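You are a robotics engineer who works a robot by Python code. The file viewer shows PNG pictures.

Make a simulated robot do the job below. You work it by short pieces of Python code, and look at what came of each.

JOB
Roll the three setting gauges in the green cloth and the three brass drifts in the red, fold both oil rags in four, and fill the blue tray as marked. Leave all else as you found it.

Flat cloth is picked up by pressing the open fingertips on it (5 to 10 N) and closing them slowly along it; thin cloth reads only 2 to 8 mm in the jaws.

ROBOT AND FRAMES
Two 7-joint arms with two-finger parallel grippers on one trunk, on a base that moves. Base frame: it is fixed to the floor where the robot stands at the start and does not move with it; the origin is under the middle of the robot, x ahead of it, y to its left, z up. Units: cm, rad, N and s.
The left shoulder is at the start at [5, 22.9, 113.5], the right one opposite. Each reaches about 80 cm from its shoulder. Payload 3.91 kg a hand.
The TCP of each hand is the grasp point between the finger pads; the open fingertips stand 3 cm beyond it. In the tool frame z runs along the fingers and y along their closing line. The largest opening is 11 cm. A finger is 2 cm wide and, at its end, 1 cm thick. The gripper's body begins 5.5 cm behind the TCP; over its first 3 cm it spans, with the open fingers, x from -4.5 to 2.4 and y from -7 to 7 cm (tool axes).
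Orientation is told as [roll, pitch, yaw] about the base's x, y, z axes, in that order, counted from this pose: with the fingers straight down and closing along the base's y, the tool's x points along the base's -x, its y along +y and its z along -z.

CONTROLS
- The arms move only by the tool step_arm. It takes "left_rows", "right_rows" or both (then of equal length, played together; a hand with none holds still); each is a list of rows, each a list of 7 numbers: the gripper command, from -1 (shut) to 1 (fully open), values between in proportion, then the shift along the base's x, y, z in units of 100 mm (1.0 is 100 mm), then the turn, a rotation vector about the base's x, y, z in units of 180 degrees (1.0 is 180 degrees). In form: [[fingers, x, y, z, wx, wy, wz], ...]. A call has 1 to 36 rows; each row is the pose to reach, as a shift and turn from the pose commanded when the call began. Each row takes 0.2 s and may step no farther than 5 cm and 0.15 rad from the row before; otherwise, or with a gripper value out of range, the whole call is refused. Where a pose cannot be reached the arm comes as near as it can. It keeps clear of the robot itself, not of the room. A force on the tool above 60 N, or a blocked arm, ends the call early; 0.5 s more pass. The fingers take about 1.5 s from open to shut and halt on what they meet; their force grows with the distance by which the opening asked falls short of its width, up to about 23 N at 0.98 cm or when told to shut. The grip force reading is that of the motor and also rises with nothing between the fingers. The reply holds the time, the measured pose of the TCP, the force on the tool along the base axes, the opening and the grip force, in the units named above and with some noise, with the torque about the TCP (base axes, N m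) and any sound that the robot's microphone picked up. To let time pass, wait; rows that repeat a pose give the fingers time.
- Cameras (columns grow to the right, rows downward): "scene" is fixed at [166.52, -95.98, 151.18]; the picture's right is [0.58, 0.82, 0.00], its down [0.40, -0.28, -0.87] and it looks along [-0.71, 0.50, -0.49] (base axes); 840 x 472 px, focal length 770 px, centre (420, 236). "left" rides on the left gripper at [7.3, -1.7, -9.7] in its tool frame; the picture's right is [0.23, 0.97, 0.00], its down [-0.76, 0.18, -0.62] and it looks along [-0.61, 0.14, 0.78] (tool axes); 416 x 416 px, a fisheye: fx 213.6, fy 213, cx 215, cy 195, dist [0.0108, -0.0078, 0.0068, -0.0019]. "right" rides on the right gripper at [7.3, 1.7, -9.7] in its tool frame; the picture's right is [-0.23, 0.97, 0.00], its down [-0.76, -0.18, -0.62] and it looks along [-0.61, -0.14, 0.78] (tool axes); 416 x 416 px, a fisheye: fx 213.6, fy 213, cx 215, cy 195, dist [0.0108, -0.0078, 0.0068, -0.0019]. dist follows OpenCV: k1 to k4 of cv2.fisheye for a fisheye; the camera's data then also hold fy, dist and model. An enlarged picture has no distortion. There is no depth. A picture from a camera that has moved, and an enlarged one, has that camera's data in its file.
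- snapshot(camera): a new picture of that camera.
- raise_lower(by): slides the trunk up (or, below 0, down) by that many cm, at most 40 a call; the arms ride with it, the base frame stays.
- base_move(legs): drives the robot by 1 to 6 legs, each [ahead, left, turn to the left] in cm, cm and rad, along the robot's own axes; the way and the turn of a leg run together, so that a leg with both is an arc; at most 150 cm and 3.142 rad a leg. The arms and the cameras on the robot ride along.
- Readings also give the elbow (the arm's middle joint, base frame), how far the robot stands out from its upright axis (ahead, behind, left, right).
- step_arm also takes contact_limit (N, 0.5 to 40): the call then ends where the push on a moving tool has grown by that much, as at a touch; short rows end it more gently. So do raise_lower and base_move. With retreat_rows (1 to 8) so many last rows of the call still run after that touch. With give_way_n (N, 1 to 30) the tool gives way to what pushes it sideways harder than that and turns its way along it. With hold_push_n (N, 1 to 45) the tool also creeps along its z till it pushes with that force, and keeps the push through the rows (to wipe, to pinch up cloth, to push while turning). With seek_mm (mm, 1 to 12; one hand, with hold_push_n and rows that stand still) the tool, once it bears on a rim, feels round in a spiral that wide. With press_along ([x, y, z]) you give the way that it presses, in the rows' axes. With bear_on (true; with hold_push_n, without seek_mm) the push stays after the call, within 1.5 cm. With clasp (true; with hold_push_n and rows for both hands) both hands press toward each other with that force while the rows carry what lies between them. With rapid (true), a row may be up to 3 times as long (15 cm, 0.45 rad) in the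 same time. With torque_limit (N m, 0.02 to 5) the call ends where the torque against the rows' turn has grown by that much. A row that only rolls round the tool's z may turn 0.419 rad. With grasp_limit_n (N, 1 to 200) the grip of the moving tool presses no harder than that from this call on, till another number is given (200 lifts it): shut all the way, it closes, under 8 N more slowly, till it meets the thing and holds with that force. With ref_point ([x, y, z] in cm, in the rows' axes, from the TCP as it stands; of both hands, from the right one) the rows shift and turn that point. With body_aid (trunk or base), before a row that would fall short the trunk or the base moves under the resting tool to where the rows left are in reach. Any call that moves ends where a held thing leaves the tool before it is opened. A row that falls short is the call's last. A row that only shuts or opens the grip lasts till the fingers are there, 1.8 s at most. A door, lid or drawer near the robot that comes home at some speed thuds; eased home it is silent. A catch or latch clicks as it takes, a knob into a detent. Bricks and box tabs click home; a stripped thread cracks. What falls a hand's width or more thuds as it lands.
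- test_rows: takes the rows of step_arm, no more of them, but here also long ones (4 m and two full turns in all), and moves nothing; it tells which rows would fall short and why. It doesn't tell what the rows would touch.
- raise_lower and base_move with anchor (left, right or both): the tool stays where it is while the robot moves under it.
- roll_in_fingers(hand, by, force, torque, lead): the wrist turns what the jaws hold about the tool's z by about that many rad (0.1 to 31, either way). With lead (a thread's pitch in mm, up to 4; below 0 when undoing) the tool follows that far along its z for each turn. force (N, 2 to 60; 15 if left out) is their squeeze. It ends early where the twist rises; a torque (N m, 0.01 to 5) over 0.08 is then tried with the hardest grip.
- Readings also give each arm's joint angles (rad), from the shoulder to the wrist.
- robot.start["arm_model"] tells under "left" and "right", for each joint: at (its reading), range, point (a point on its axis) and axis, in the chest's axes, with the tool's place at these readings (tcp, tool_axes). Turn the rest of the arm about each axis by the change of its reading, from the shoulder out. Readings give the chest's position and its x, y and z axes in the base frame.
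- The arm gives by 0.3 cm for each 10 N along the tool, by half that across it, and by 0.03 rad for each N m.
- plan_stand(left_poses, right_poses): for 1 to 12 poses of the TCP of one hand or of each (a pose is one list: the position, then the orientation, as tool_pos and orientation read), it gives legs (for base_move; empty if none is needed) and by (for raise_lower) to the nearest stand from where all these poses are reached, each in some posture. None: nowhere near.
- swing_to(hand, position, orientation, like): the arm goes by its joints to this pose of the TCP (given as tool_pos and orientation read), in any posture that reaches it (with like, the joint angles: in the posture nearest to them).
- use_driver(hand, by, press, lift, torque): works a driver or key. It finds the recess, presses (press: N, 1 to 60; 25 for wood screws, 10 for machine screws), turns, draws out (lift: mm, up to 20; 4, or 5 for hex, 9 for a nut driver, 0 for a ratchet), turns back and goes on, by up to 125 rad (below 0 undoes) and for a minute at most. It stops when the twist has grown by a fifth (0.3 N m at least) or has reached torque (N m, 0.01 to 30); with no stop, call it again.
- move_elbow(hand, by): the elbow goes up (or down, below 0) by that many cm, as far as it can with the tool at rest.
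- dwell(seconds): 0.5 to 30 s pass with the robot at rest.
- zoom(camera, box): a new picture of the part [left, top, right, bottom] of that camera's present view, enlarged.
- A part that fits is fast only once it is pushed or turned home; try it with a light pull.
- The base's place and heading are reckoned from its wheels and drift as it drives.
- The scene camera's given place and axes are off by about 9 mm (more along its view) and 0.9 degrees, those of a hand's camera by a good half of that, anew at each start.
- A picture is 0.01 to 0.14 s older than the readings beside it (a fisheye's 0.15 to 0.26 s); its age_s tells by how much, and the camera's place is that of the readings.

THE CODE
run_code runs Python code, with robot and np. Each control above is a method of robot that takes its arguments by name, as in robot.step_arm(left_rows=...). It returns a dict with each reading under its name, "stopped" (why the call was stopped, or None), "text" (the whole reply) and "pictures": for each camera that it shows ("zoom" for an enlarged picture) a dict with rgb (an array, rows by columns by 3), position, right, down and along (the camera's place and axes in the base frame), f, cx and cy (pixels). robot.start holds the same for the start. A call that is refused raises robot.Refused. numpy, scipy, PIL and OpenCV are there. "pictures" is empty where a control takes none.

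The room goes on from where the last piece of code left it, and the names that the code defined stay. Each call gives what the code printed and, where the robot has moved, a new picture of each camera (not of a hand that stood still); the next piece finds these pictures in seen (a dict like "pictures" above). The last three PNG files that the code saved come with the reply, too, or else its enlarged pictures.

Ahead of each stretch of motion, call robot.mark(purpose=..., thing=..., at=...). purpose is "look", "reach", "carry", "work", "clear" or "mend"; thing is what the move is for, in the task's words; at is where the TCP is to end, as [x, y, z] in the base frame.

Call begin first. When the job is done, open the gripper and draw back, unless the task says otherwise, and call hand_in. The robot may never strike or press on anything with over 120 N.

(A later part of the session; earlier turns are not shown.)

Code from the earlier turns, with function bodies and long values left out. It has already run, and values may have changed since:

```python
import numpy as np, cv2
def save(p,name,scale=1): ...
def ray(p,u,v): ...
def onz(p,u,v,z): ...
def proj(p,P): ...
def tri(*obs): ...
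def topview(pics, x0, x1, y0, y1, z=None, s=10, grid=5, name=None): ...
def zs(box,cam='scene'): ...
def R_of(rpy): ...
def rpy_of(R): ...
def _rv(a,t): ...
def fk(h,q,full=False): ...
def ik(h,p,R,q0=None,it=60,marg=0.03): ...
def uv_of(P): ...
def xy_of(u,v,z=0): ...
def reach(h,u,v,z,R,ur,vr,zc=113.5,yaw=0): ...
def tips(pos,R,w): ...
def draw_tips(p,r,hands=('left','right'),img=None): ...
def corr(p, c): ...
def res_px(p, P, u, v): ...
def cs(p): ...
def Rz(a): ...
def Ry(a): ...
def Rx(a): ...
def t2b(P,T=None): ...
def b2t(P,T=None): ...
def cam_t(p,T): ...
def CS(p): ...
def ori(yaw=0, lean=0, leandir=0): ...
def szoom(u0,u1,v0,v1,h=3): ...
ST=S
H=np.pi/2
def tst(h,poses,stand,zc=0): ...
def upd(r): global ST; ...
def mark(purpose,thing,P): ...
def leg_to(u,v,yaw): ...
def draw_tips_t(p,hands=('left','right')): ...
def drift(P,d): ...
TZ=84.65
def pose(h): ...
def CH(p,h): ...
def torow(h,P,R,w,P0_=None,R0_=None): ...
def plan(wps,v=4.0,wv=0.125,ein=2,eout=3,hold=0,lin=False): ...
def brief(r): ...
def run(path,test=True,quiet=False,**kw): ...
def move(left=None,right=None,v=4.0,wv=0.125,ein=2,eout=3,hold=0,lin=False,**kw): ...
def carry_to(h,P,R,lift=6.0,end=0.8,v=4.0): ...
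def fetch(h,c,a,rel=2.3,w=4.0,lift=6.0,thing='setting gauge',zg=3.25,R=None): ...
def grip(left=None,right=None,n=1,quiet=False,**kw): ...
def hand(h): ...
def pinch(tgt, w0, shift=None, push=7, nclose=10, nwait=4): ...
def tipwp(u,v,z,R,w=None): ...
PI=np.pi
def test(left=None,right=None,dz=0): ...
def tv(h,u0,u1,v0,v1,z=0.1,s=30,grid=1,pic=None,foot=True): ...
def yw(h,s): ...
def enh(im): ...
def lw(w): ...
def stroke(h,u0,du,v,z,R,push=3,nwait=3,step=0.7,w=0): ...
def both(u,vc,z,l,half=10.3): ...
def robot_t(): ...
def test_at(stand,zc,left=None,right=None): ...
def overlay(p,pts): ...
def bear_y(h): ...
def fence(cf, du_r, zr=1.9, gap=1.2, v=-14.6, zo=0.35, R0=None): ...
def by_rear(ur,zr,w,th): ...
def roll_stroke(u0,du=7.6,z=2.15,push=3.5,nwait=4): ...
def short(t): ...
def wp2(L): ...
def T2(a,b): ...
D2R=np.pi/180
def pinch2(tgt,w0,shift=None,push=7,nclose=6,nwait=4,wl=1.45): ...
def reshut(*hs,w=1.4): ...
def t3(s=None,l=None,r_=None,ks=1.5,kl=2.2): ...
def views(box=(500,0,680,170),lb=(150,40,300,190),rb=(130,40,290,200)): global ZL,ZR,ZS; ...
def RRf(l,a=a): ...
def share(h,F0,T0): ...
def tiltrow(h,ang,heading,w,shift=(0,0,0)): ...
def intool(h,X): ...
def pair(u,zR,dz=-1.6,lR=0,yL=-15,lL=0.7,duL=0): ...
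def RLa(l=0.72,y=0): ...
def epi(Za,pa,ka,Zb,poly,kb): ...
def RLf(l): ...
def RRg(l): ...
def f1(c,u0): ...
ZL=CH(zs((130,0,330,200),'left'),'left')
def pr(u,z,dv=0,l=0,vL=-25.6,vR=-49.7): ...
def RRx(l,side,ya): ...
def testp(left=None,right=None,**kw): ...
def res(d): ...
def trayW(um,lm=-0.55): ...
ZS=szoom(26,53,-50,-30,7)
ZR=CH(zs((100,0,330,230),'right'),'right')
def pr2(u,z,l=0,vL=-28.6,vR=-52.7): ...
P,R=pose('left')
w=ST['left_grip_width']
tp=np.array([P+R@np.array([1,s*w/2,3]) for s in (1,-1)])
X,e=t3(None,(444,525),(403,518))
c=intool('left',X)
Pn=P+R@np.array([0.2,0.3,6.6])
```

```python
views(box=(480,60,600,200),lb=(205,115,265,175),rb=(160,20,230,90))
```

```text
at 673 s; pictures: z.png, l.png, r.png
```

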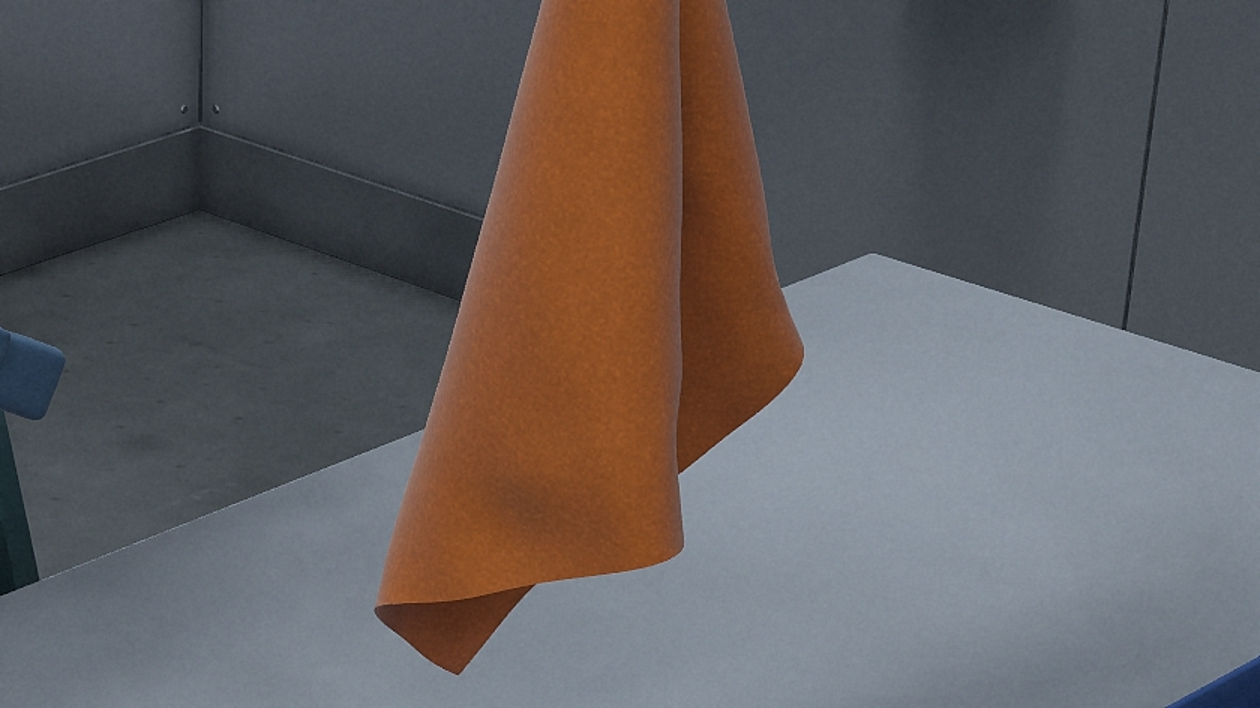

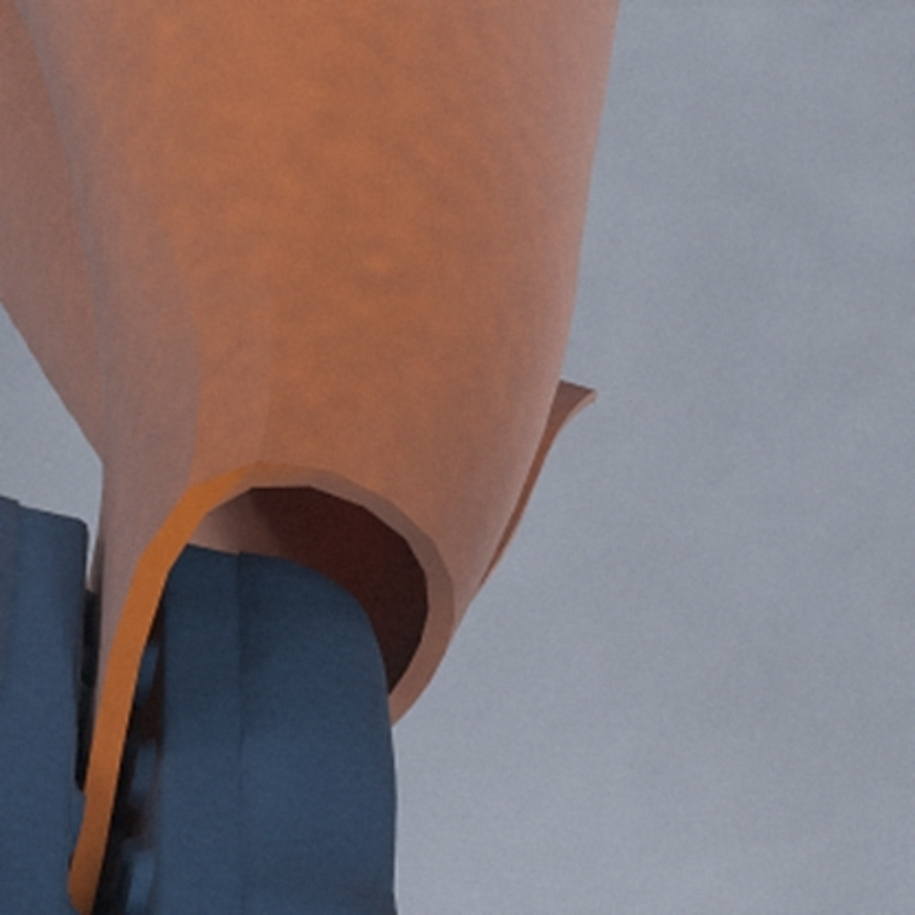

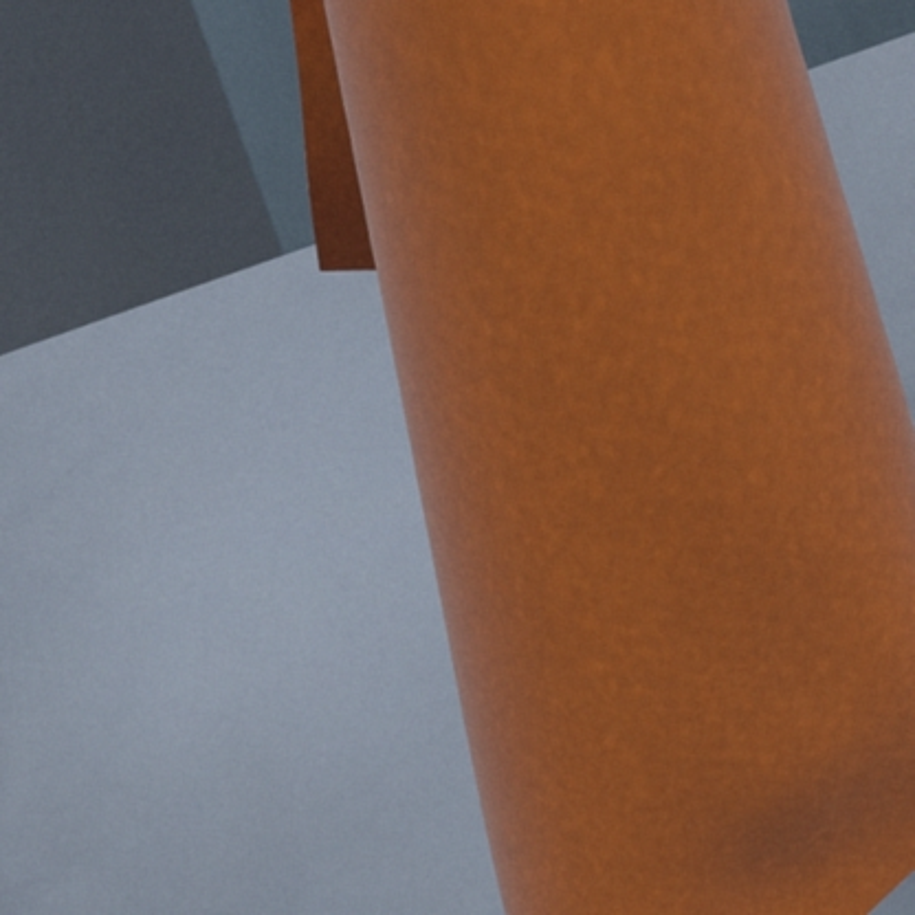

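```python
X,e=t3(None,(596,394),(320,270));print(X,e)
print(epi(ZL,(561,380),2.2,ZR,[(320,270),(380,268),(500,262)],2.2))
for q in [(560,428),(520,510),(485,583)]: print(epi(ZL,q,2.2,ZR,[(320,270),(305,130),(292,0),(270,-200)],2.2))
print('scene px of corner',proj(ZS,(X+[0,0,TZ])[None])*1.5)
for q in [(458,674),(803,352),(683,548),(375,610)]:
    o,d=ray(ZS,q[0]/1.5,q[1]/1.5);print(q,[np.round(o+d*(u-o[0])/d[0]-[0,0,TZ],1) for u in (27,30,33)])
```

```text
[23.65  2.34 19.7 ] [0.11, 0.11]
(0.0, array([24.16,  2.32, 19.58]), array([352.31, 268.92]))
(0.07, array([25.44,  0.15, 26.06]), array([ 272.82, -174.36]))
(0.13, array([25.48,  0.96, 26.08]), array([ 270., -200.]))
(0.2, array([25.36,  2.  , 25.5 ]), array([ 272.82, -174.36]))
scene px of corner [[616.25 224.32]]
(458, 674) [array([27. , -8.6,  7.3]), array([ 30. , -12. ,   9.5]), array([ 33. , -15.4,  11.8])]
(803, 352) [array([27. ,  9.1, 14.1]), array([30. ,  5.1, 16.1]), array([33.,  1., 18.])]
(683, 548) [array([27. ,  3.1,  8.3]), array([30. , -0.7, 10.5]), array([33. , -4.6, 12.7])]
(375, 610) [array([ 27. , -12.9,  11.1]), array([ 30. , -16.1,  13.2]), array([ 33. , -19.3,  15.3])]
at 673 s; pictures: none, as the robot has not moved
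```

```python
a=tipwp(31,-3,38,ori(PI-0.001),0)
C=np.array([31-5.3,-3-6.35,19.7]);RRh=ori(-H,1.37,-H)
tp=C+RRh@np.array([0.7,0,-5.0])
b=tipwp(*tp,RRh,2.4)
mark('reach','orange oil rag, second corner',b[0])
r=move(left=[a],right=[b],v=3.0,wv=0.11,hold=5)
views(box=(440,40,620,160),lb=(200,90,360,250),rb=(150,60,290,200))
```

```text
stopped: None t 677.5
  left [ 30.96  -2.99 125.67] rpy [0.   0.   3.14] w 0.19 gf 23.1 F [0.2, -0.2, 0.0] elb z 147.1
  right [ 25.69 -17.02 106.66] rpy [-0.02  1.37 -1.59] w 2.59 gf 0.0 F [0.5, -0.7, 0.2] elb z 117.9
  | left joints allow a turn about the tool's z of: [4.189, -2.269]
  | right joints allow a turn about the tool's z of: [5.585, -1.92]
  | stops so far: 1
at 680 s; pictures: scene, right, left, z.png, l.png, r.png
```

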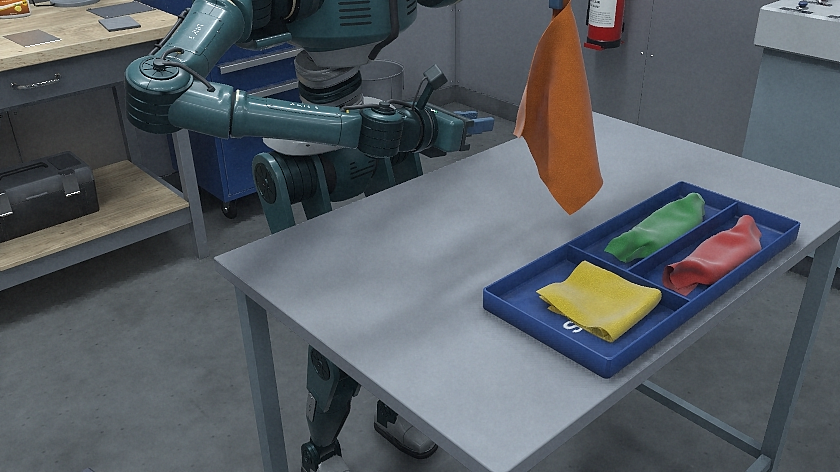

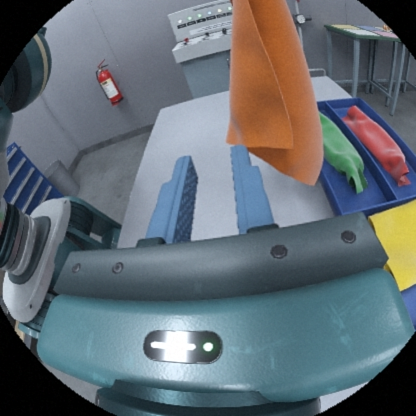

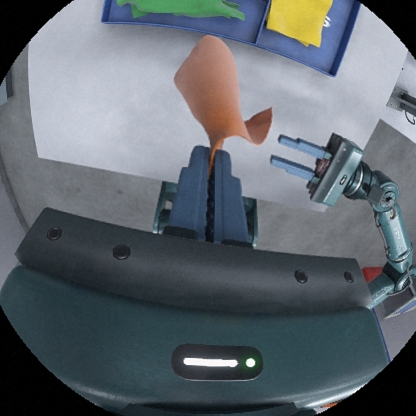

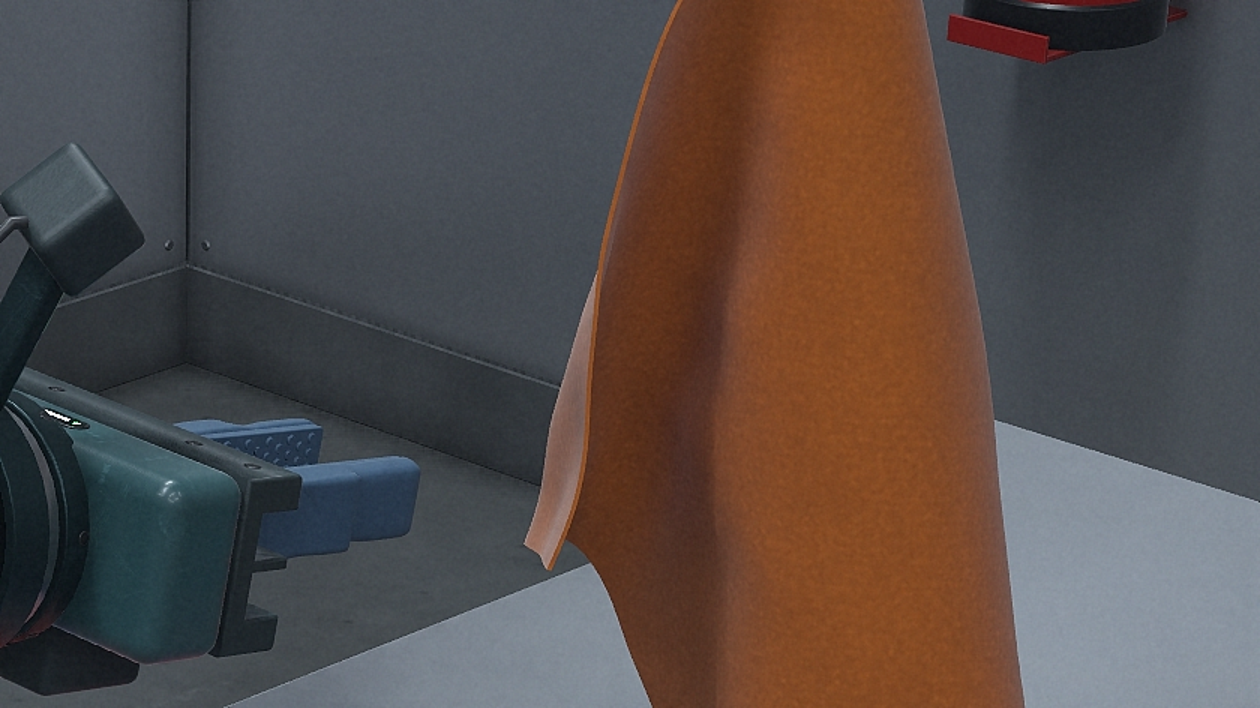

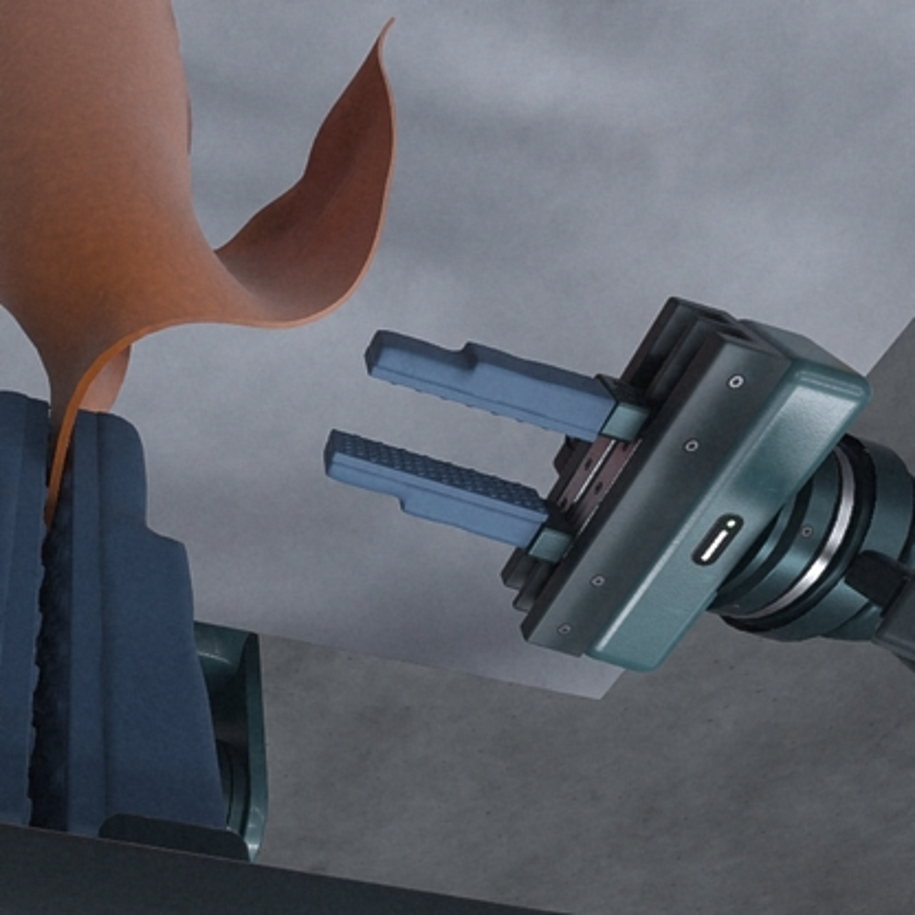

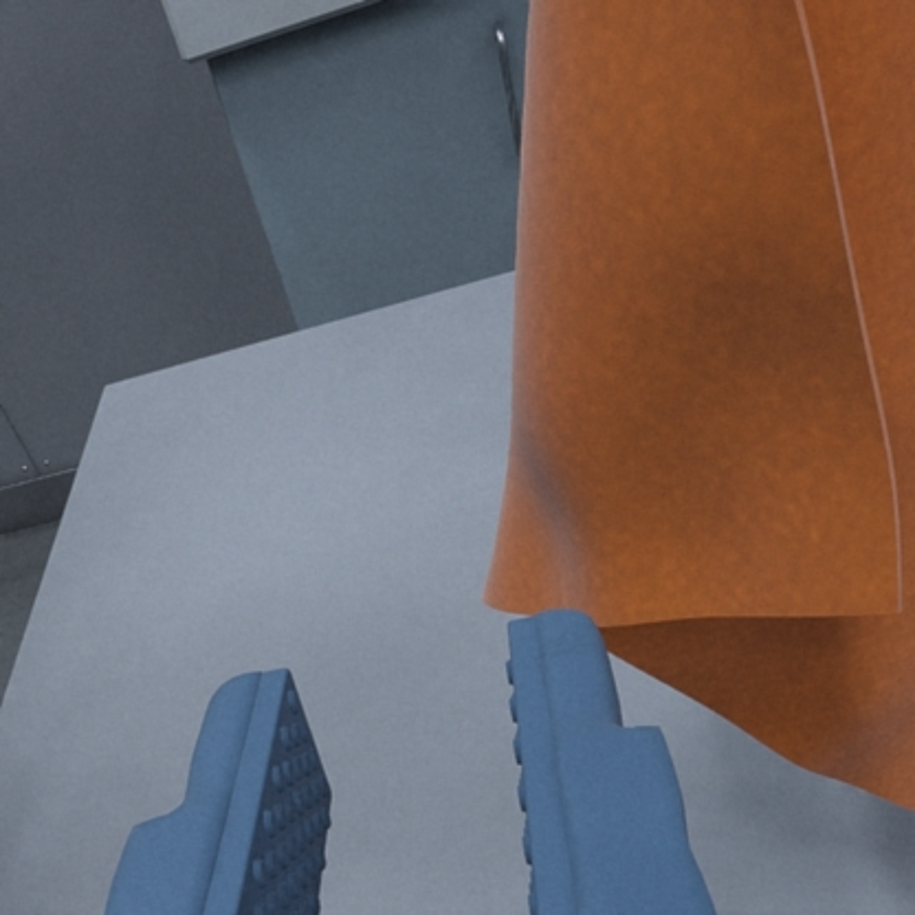

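```python
X,e=t3((548,570),(392,20),(902,612));print(X,e,intool('right',X))
low_l=[(392,20),(370,55),(340,100),(312,145),(302,177),(260,212),(215,250)]
for q in [(860,614),(800,616),(700,620),(620,626)]: print('low',epi(ZR,q,2.2,ZL,low_l,2.2))
up_s=[(548,570),(572,520),(585,470),(592,380),(598,275),(625,160),(680,0)]
for q in [(898,520),(888,440),(862,320),(835,180),(800,10)]: print('up',epi(ZR,q,2.2,ZS,up_s,1.5))
```

```text
[ 33.59 -11.76  19.7 ] [1.85, 2.72, 1.18] [-1.19  7.9   2.63]
low (0.0, array([ 32.28, -10.34,  18.44]), array([309.18, 154.03]))
low (0.0, array([ 31.39, -10.2 ,  18.52]), array([294.46, 183.28]))
low (0.0, array([29.97, -9.36, 18.18]), array([251.92, 218.82]))
low (0.01, array([28.72, -8.64, 17.84]), array([217.31, 248.05]))
up (0.0, array([ 32.14, -12.03,  21.26]), array([565.85, 532.82]))
up (0.01, array([ 32.09, -11.56,  22.14]), array([578.  , 496.92]))
up (0.01, array([ 31.85, -11.02,  23.51]), array([587.33, 440.  ]))
up (0.0, array([ 31.58, -10.64,  25.01]), array([592., 380.]))
up (0.0, array([ 31.26, -10.26,  26.62]), array([595.69, 315.38]))
at 680 s; pictures: none, as the robot has not moved
```

```python
views(box=(440,40,620,160),lb=(200,70,340,210),rb=(170,60,310,200))
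```

```text
at 680 s; pictures: z.png, l.png, r.png
```

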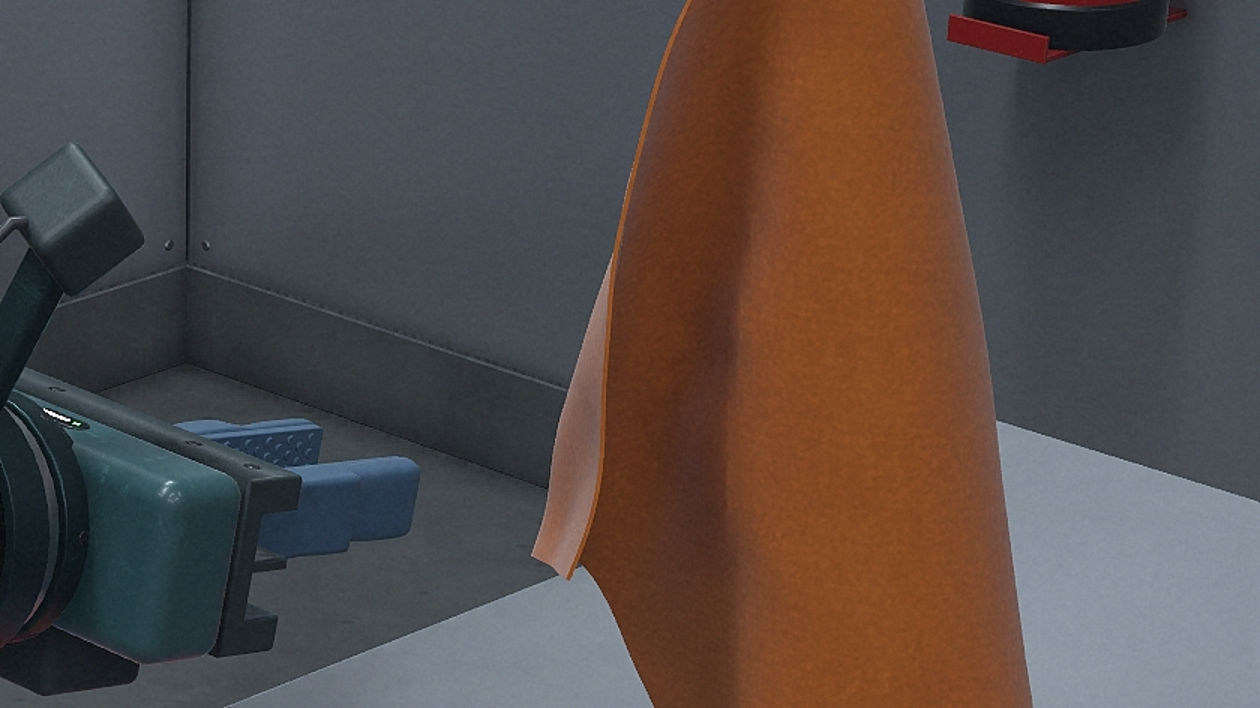

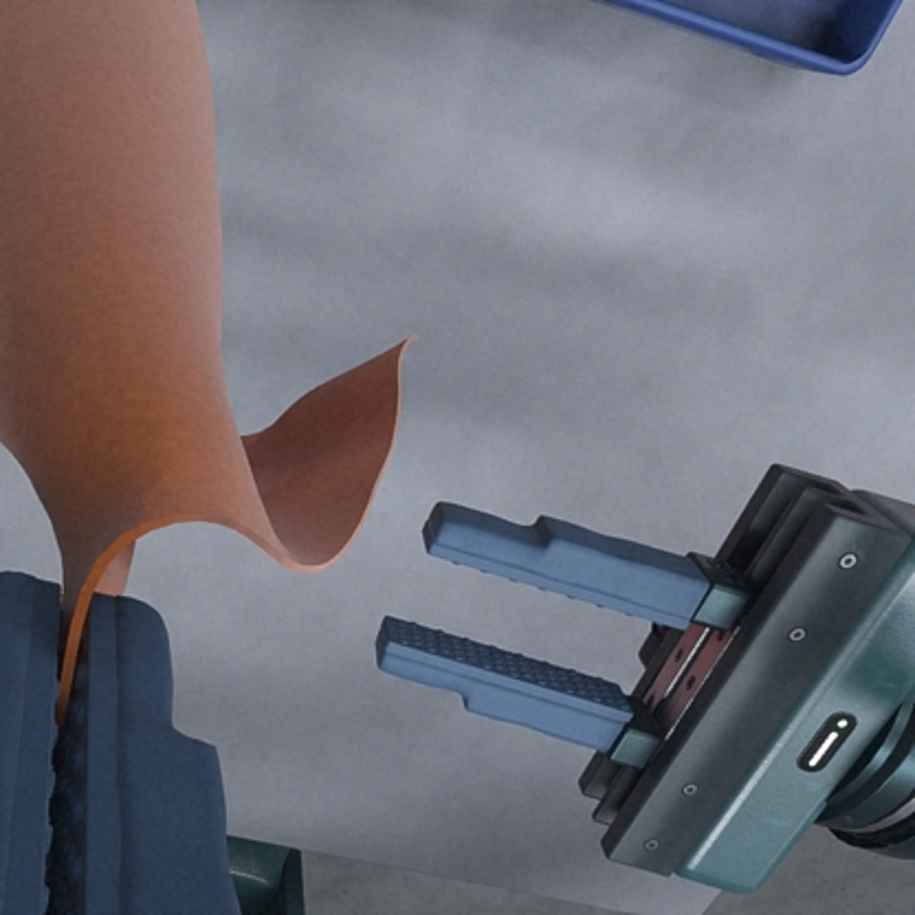

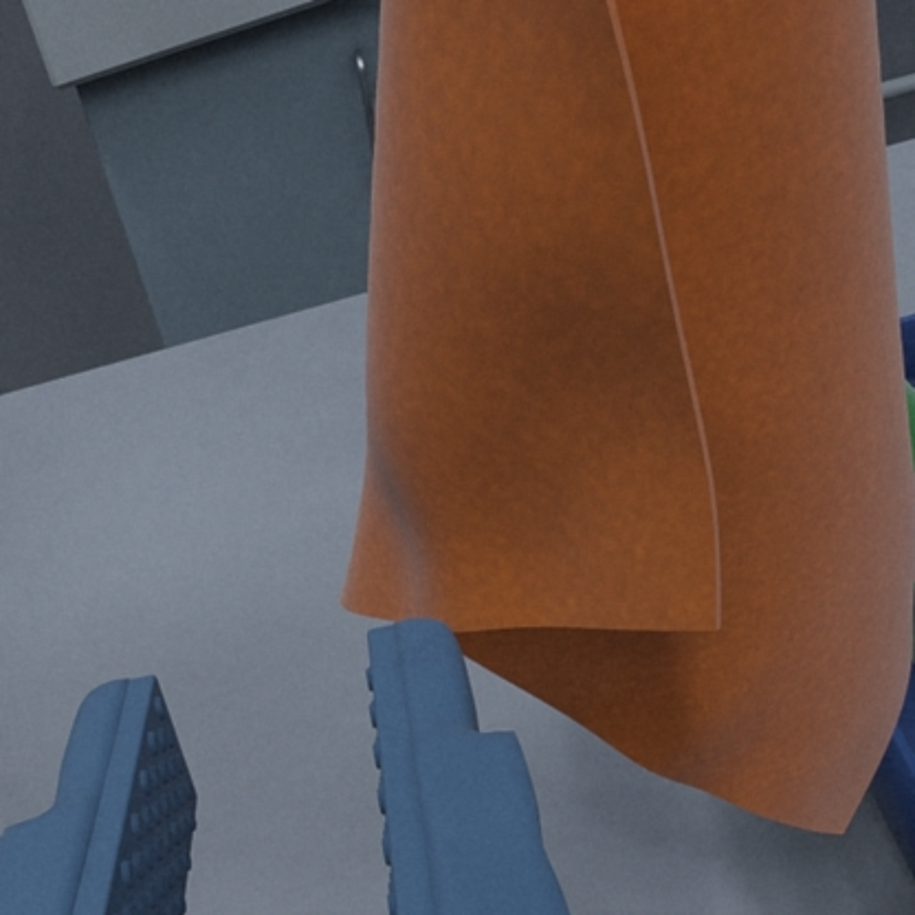

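```python
r=upd(robot.dwell(seconds=2.5))
views(box=(440,40,620,160),lb=(200,70,340,210),rb=(170,60,310,200))
```

```text
at 683 s; pictures: scene, z.png, l.png, r.png
```

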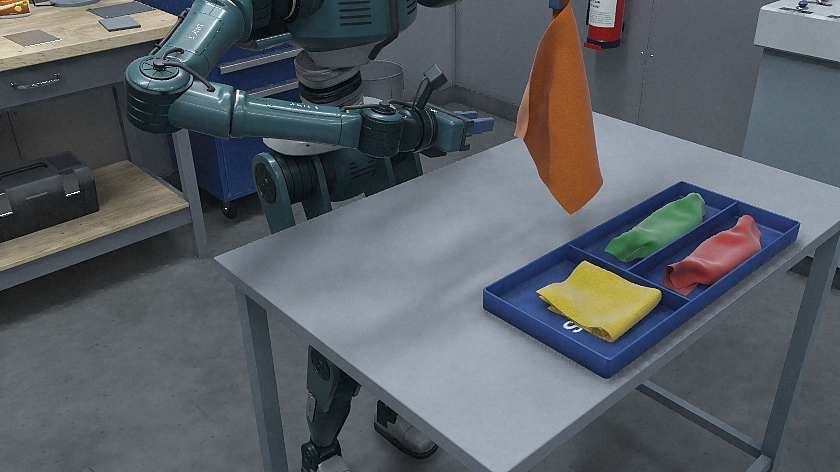

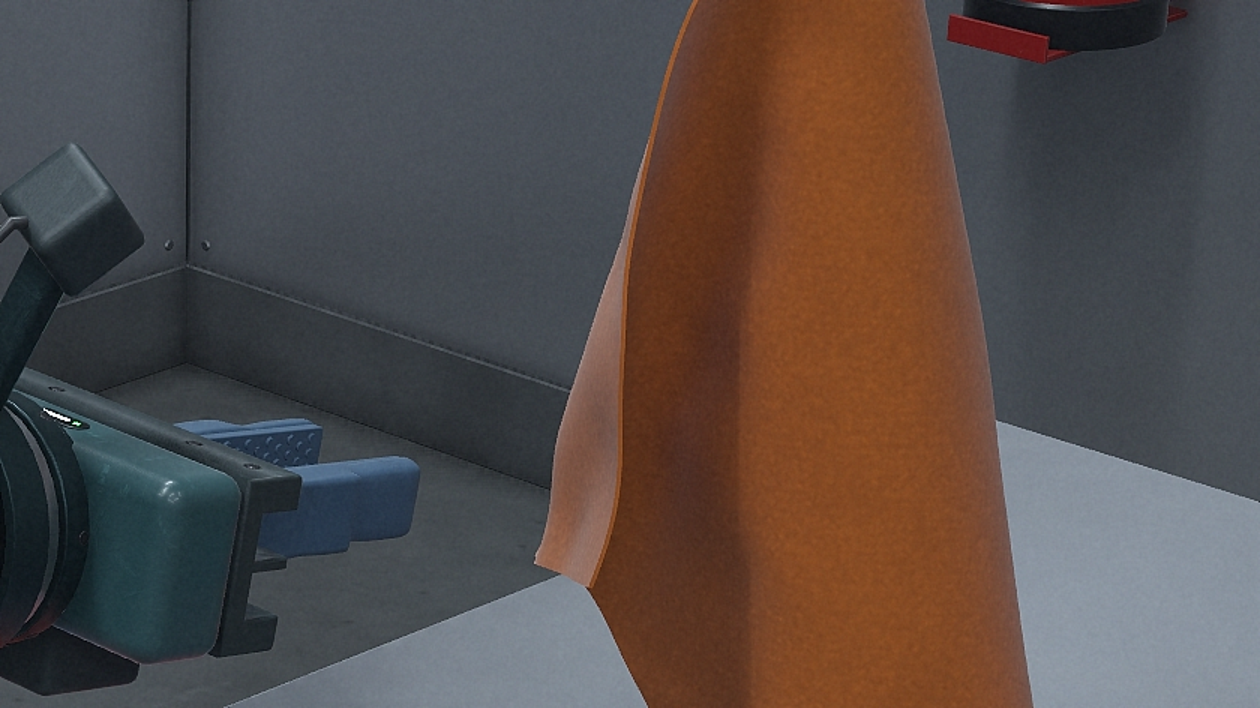

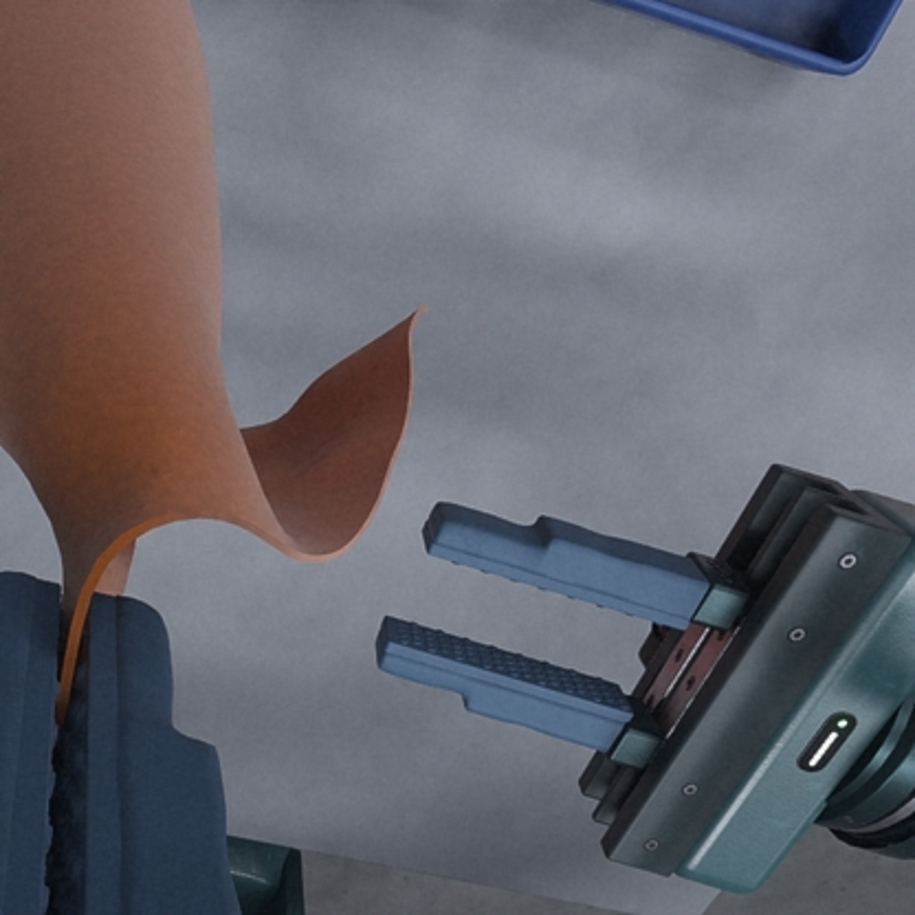

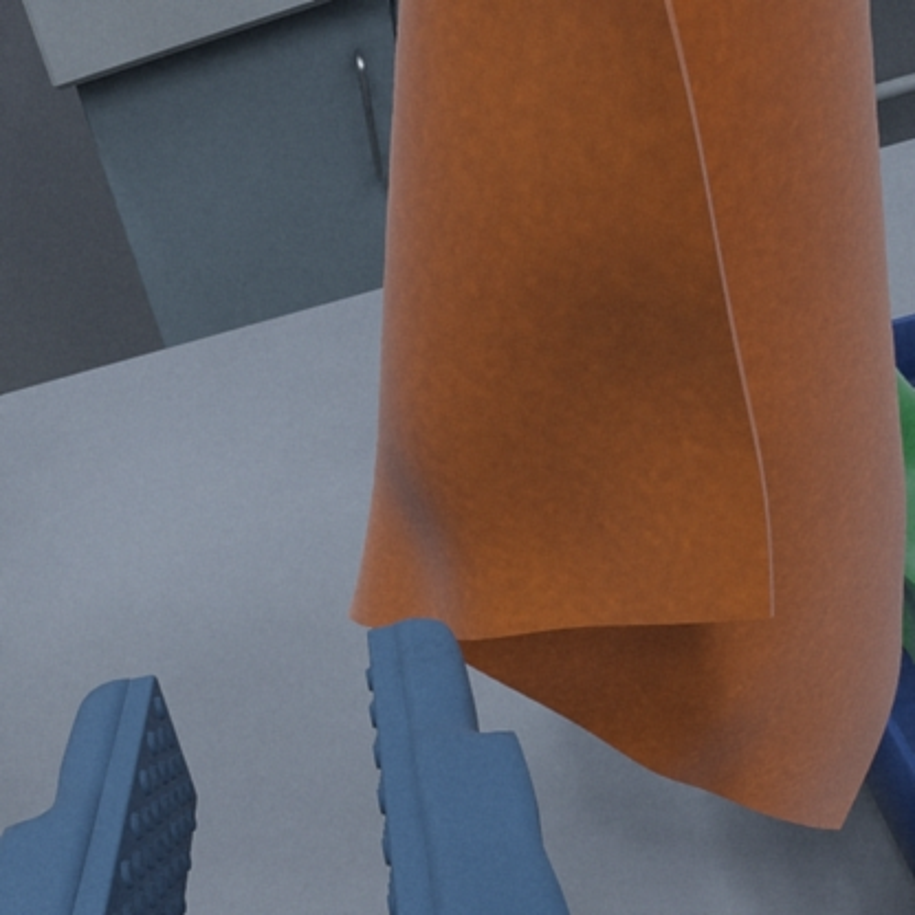

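```python
X,e=t3((591,588),(425,308),(772,616));print(X,e,intool('right',X))
low_l=[(425,308),(400,322),(360,348),(315,382),(285,415),(240,430)]
for q in [(730,619),(680,622),(600,627),(500,637)]: print('low',epi(ZR,q,2.2,ZL,low_l,2.2))
up_s=[(591,588),(610,540),(620,470),(624,380),(628,260),(655,130),(695,0)]
for q in [(770,540),(760,460),(735,340),(710,200),(668,10)]: print('up',epi(ZR,q,2.2,ZS,up_s,1.5))
```

```text
[ 32.73 -11.74  19.67] [0.15, 0.02, 0.14] [-1.22  7.03  2.67]
low (0.0, array([ 32.24, -11.43,  19.34]), array([403.21, 320.21]))
low (0.0, array([ 31.63, -10.98,  19.1 ]), array([376.41, 337.33]))
low (0.0, array([ 30.56, -10.27,  18.75]), array([334.62, 367.18]))
low (0.01, array([29.03, -9.54, 18.39]), array([288.85, 410.77]))
up (0.0, array([ 32.77, -11.24,  20.46]), array([602.21, 559.69]))
up (0.0, array([ 32.68, -10.79,  21.48]), array([613.08, 518.46]))
up (0.01, array([ 32.39, -10.28,  23.01]), array([620.62, 456.15]))
up (0.01, array([32.08, -9.94, 24.66]), array([623.49, 391.54]))
up (0.0, array([31.64, -9.49, 26.61]), array([626.26, 312.31]))
at 683 s; pictures: none, as the robot has not moved
```

```python
a=tipwp(32,0,38,ori(135*D2R),0)
C=np.array([32-4.96,-7.4,19.7]);RRh=ori(-79*D2R,1.28,-79*D2R)
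tp=C+RRh@np.array([0.7,0,-5.5])
b=tipwp(*tp,RRh,2.4)
mark('reach','orange oil rag, second corner',b[0])
r=move(left=[a],right=[b],v=2.0,wv=0.07,ein=4,eout=5,hold=10)
views(box=(440,40,620,160),lb=(170,40,310,180),rb=(150,60,290,200))
```

```text
stopped: None t 688.3
  left [ 31.98   0.   125.64] rpy [-0.    0.    2.36] w 0.19 gf 23.0 F [0.0, 0.0, 0.1] elb z 144.21
  right [ 28.54 -15.26 107.42] rpy [ 0.    1.28 -1.38] w 2.59 gf 0.0 F [0.0, -0.2, 0.1] elb z 119.7
  | left joints allow a turn about the tool's z of: [3.316, -3.142]
  | right joints allow a turn about the tool's z of: [5.236, -1.745]
  | stops so far: 1
at 691 s; pictures: scene, right, left, z.png, l.png, r.png
```

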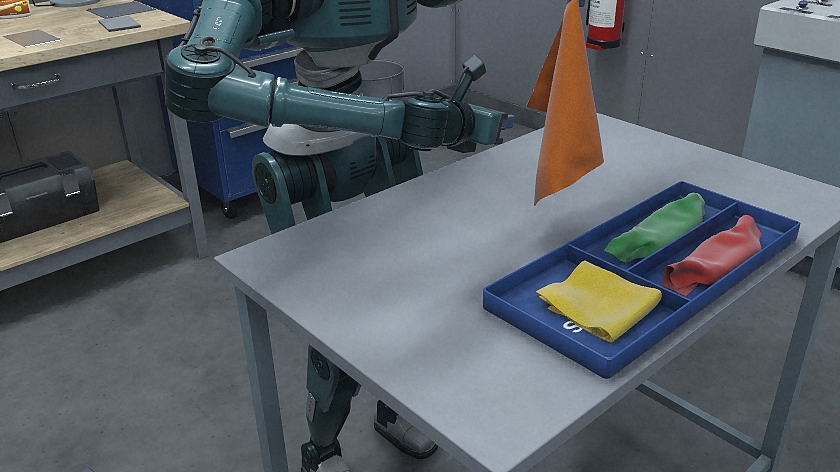

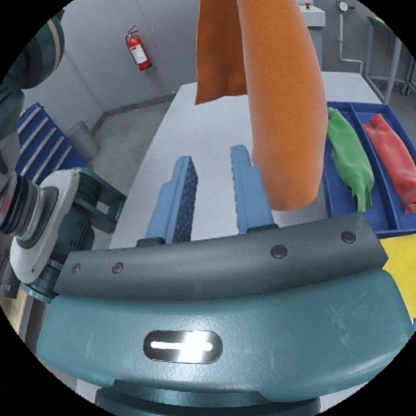

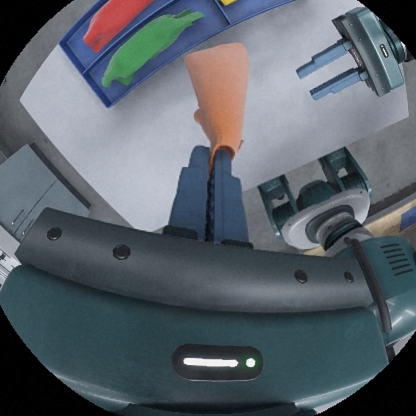

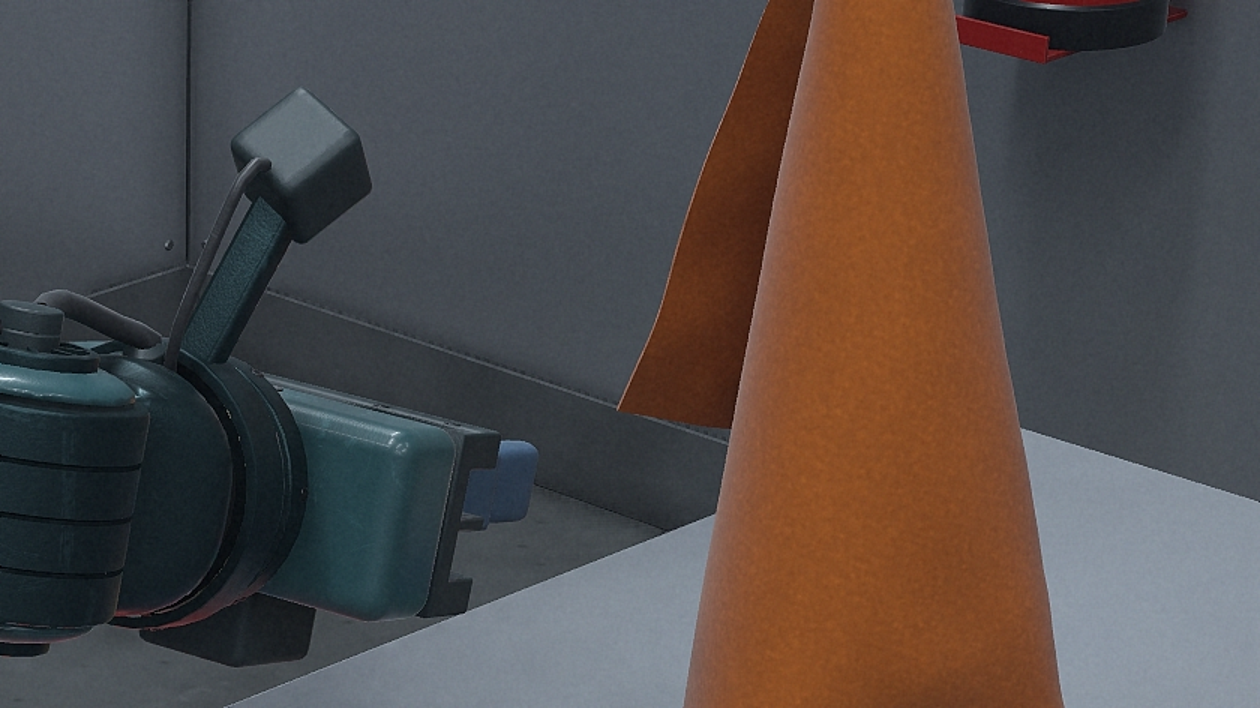

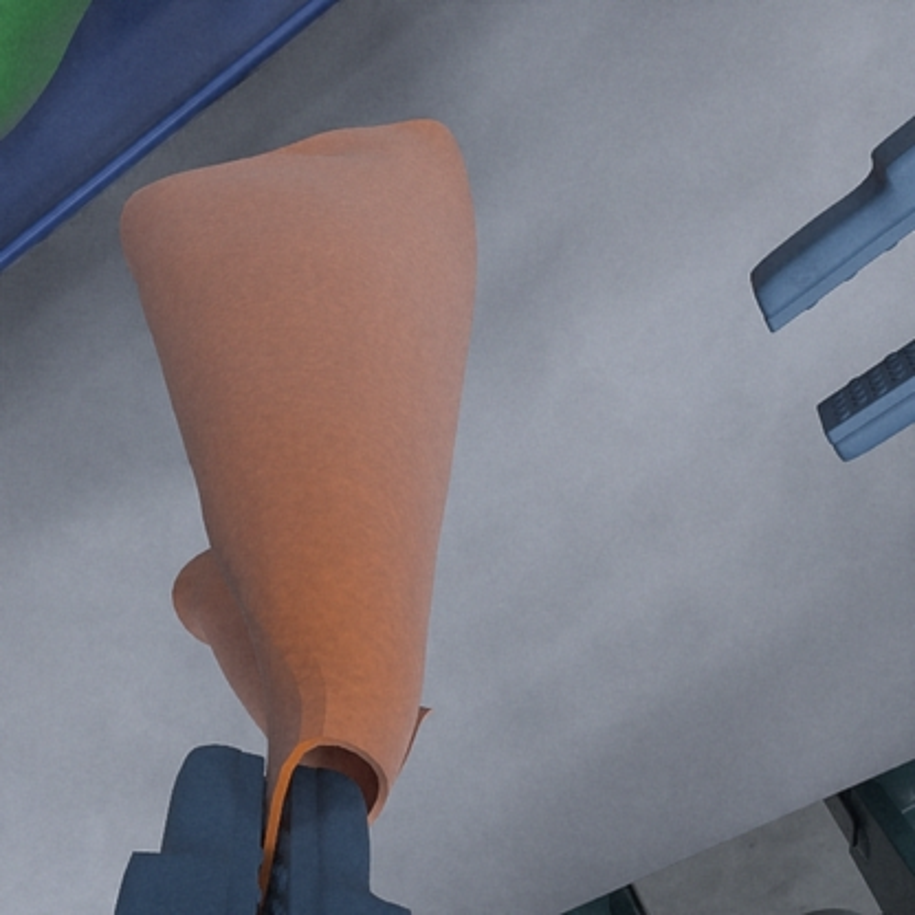

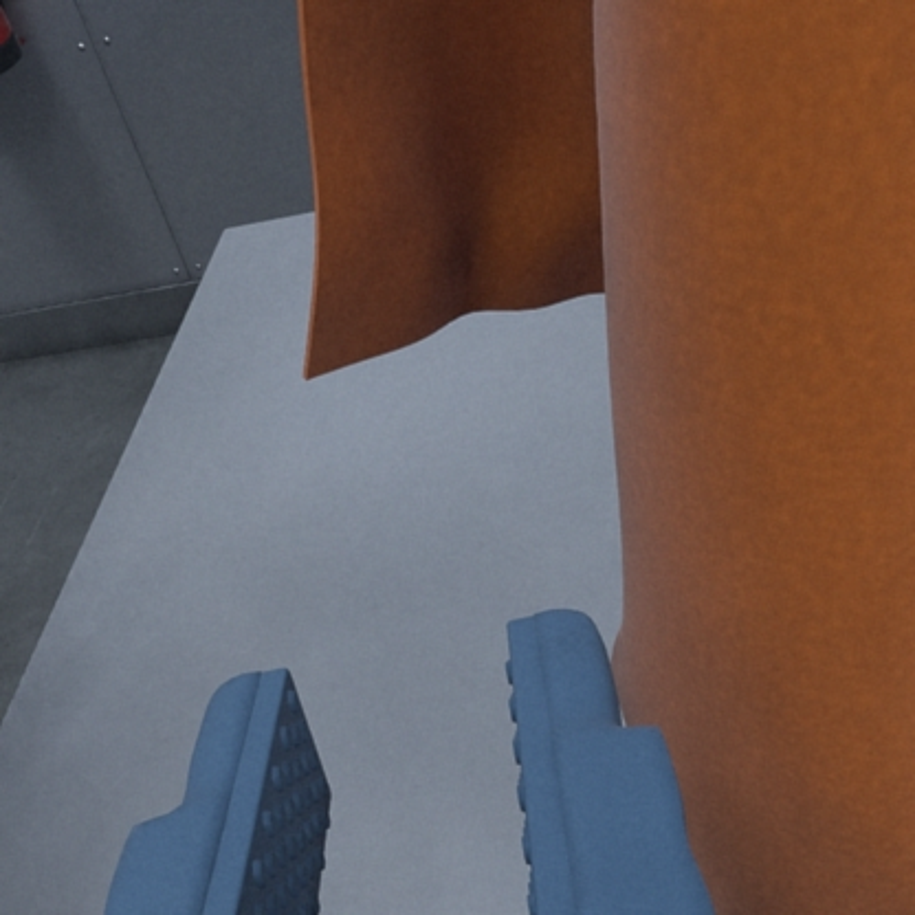

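```python
X,e=t3((618,410),(432,710),(306,378));print(X,e,intool('right',X))
low_s=[(618,410),(650,416),(690,423),(728,428),(780,432)]
for q in [(350,364),(400,347),(440,330),(470,313)]: print('low',epi(ZR,q,2.2,ZS,low_s,1.5))
up_s=[(618,410),(640,360),(660,305),(680,230),(720,125),(768,0)]
for q in [(313,310),(316,230),(312,130),(300,10)]: print('up',epi(ZR,q,2.2,ZS,up_s,1.5))
```

```text
[23.75 -0.55 19.51] [0.21, 0.17, 0.32] [ 1.24 -1.88 12.65]
low (0.0, array([24.34, -0.33, 19.55]), array([631.13, 412.46]))
low (0.0, array([25.33,  0.14, 19.49]), array([667.44, 419.05]))
low (0.0, array([26.07,  0.82, 19.34]), array([701.69, 424.54]))
low (0.0, array([26.58,  1.66, 19.14]), array([733.33, 428.41]))
up (0.0, array([23.59,  0.58, 20.3 ]), array([633.79, 374.1 ]))
up (0.01, array([24.13,  0.61, 21.82]), array([651.28, 328.97]))
up (0.01, array([24.58,  0.67, 23.52]), array([667.69, 276.15]))
up (0.01, array([24.85,  0.95, 25.27]), array([685.13, 216.54]))
at 691 s; pictures: none, as the robot has not moved
```

```python
a=tipwp(35,-2,38,ori(170*D2R),0)
C=np.array([35-6.44,-2-5.18,19.5]);RRh=ori(-118*D2R,1.48,-118*D2R)
tp=C+RRh@np.array([0.7,0,-5.0])
b=tipwp(*tp,RRh,2.4)
mark('reach','orange oil rag, second corner',b[0])
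r=move(left=[a],right=[b],v=1.0,wv=0.055,ein=6,eout=6,hold=6)
views(box=(440,40,620,160),lb=(190,90,330,230),rb=(150,60,290,200))
```

```text
stopped: None t 696.7
  left [ 35.    -2.03 125.73] rpy [0.   0.   2.96] w 0.19 gf 23.2 F [0.4, 0.2, 0.0] elb z 145.02
  right [ 24.84 -14.15 105.63] rpy [ 0.04  1.47 -2.02] w 2.59 gf 0.0 F [0.3, -0.8, 0.3] elb z 111.19
  | left joints allow a turn about the tool's z of: [3.84, -2.618]
  | right joints allow a turn about the tool's z of: [6.283, -2.443]
  | stops so far: 1
at 700 s; pictures: scene, right, left, z.png, l.png, r.png
```

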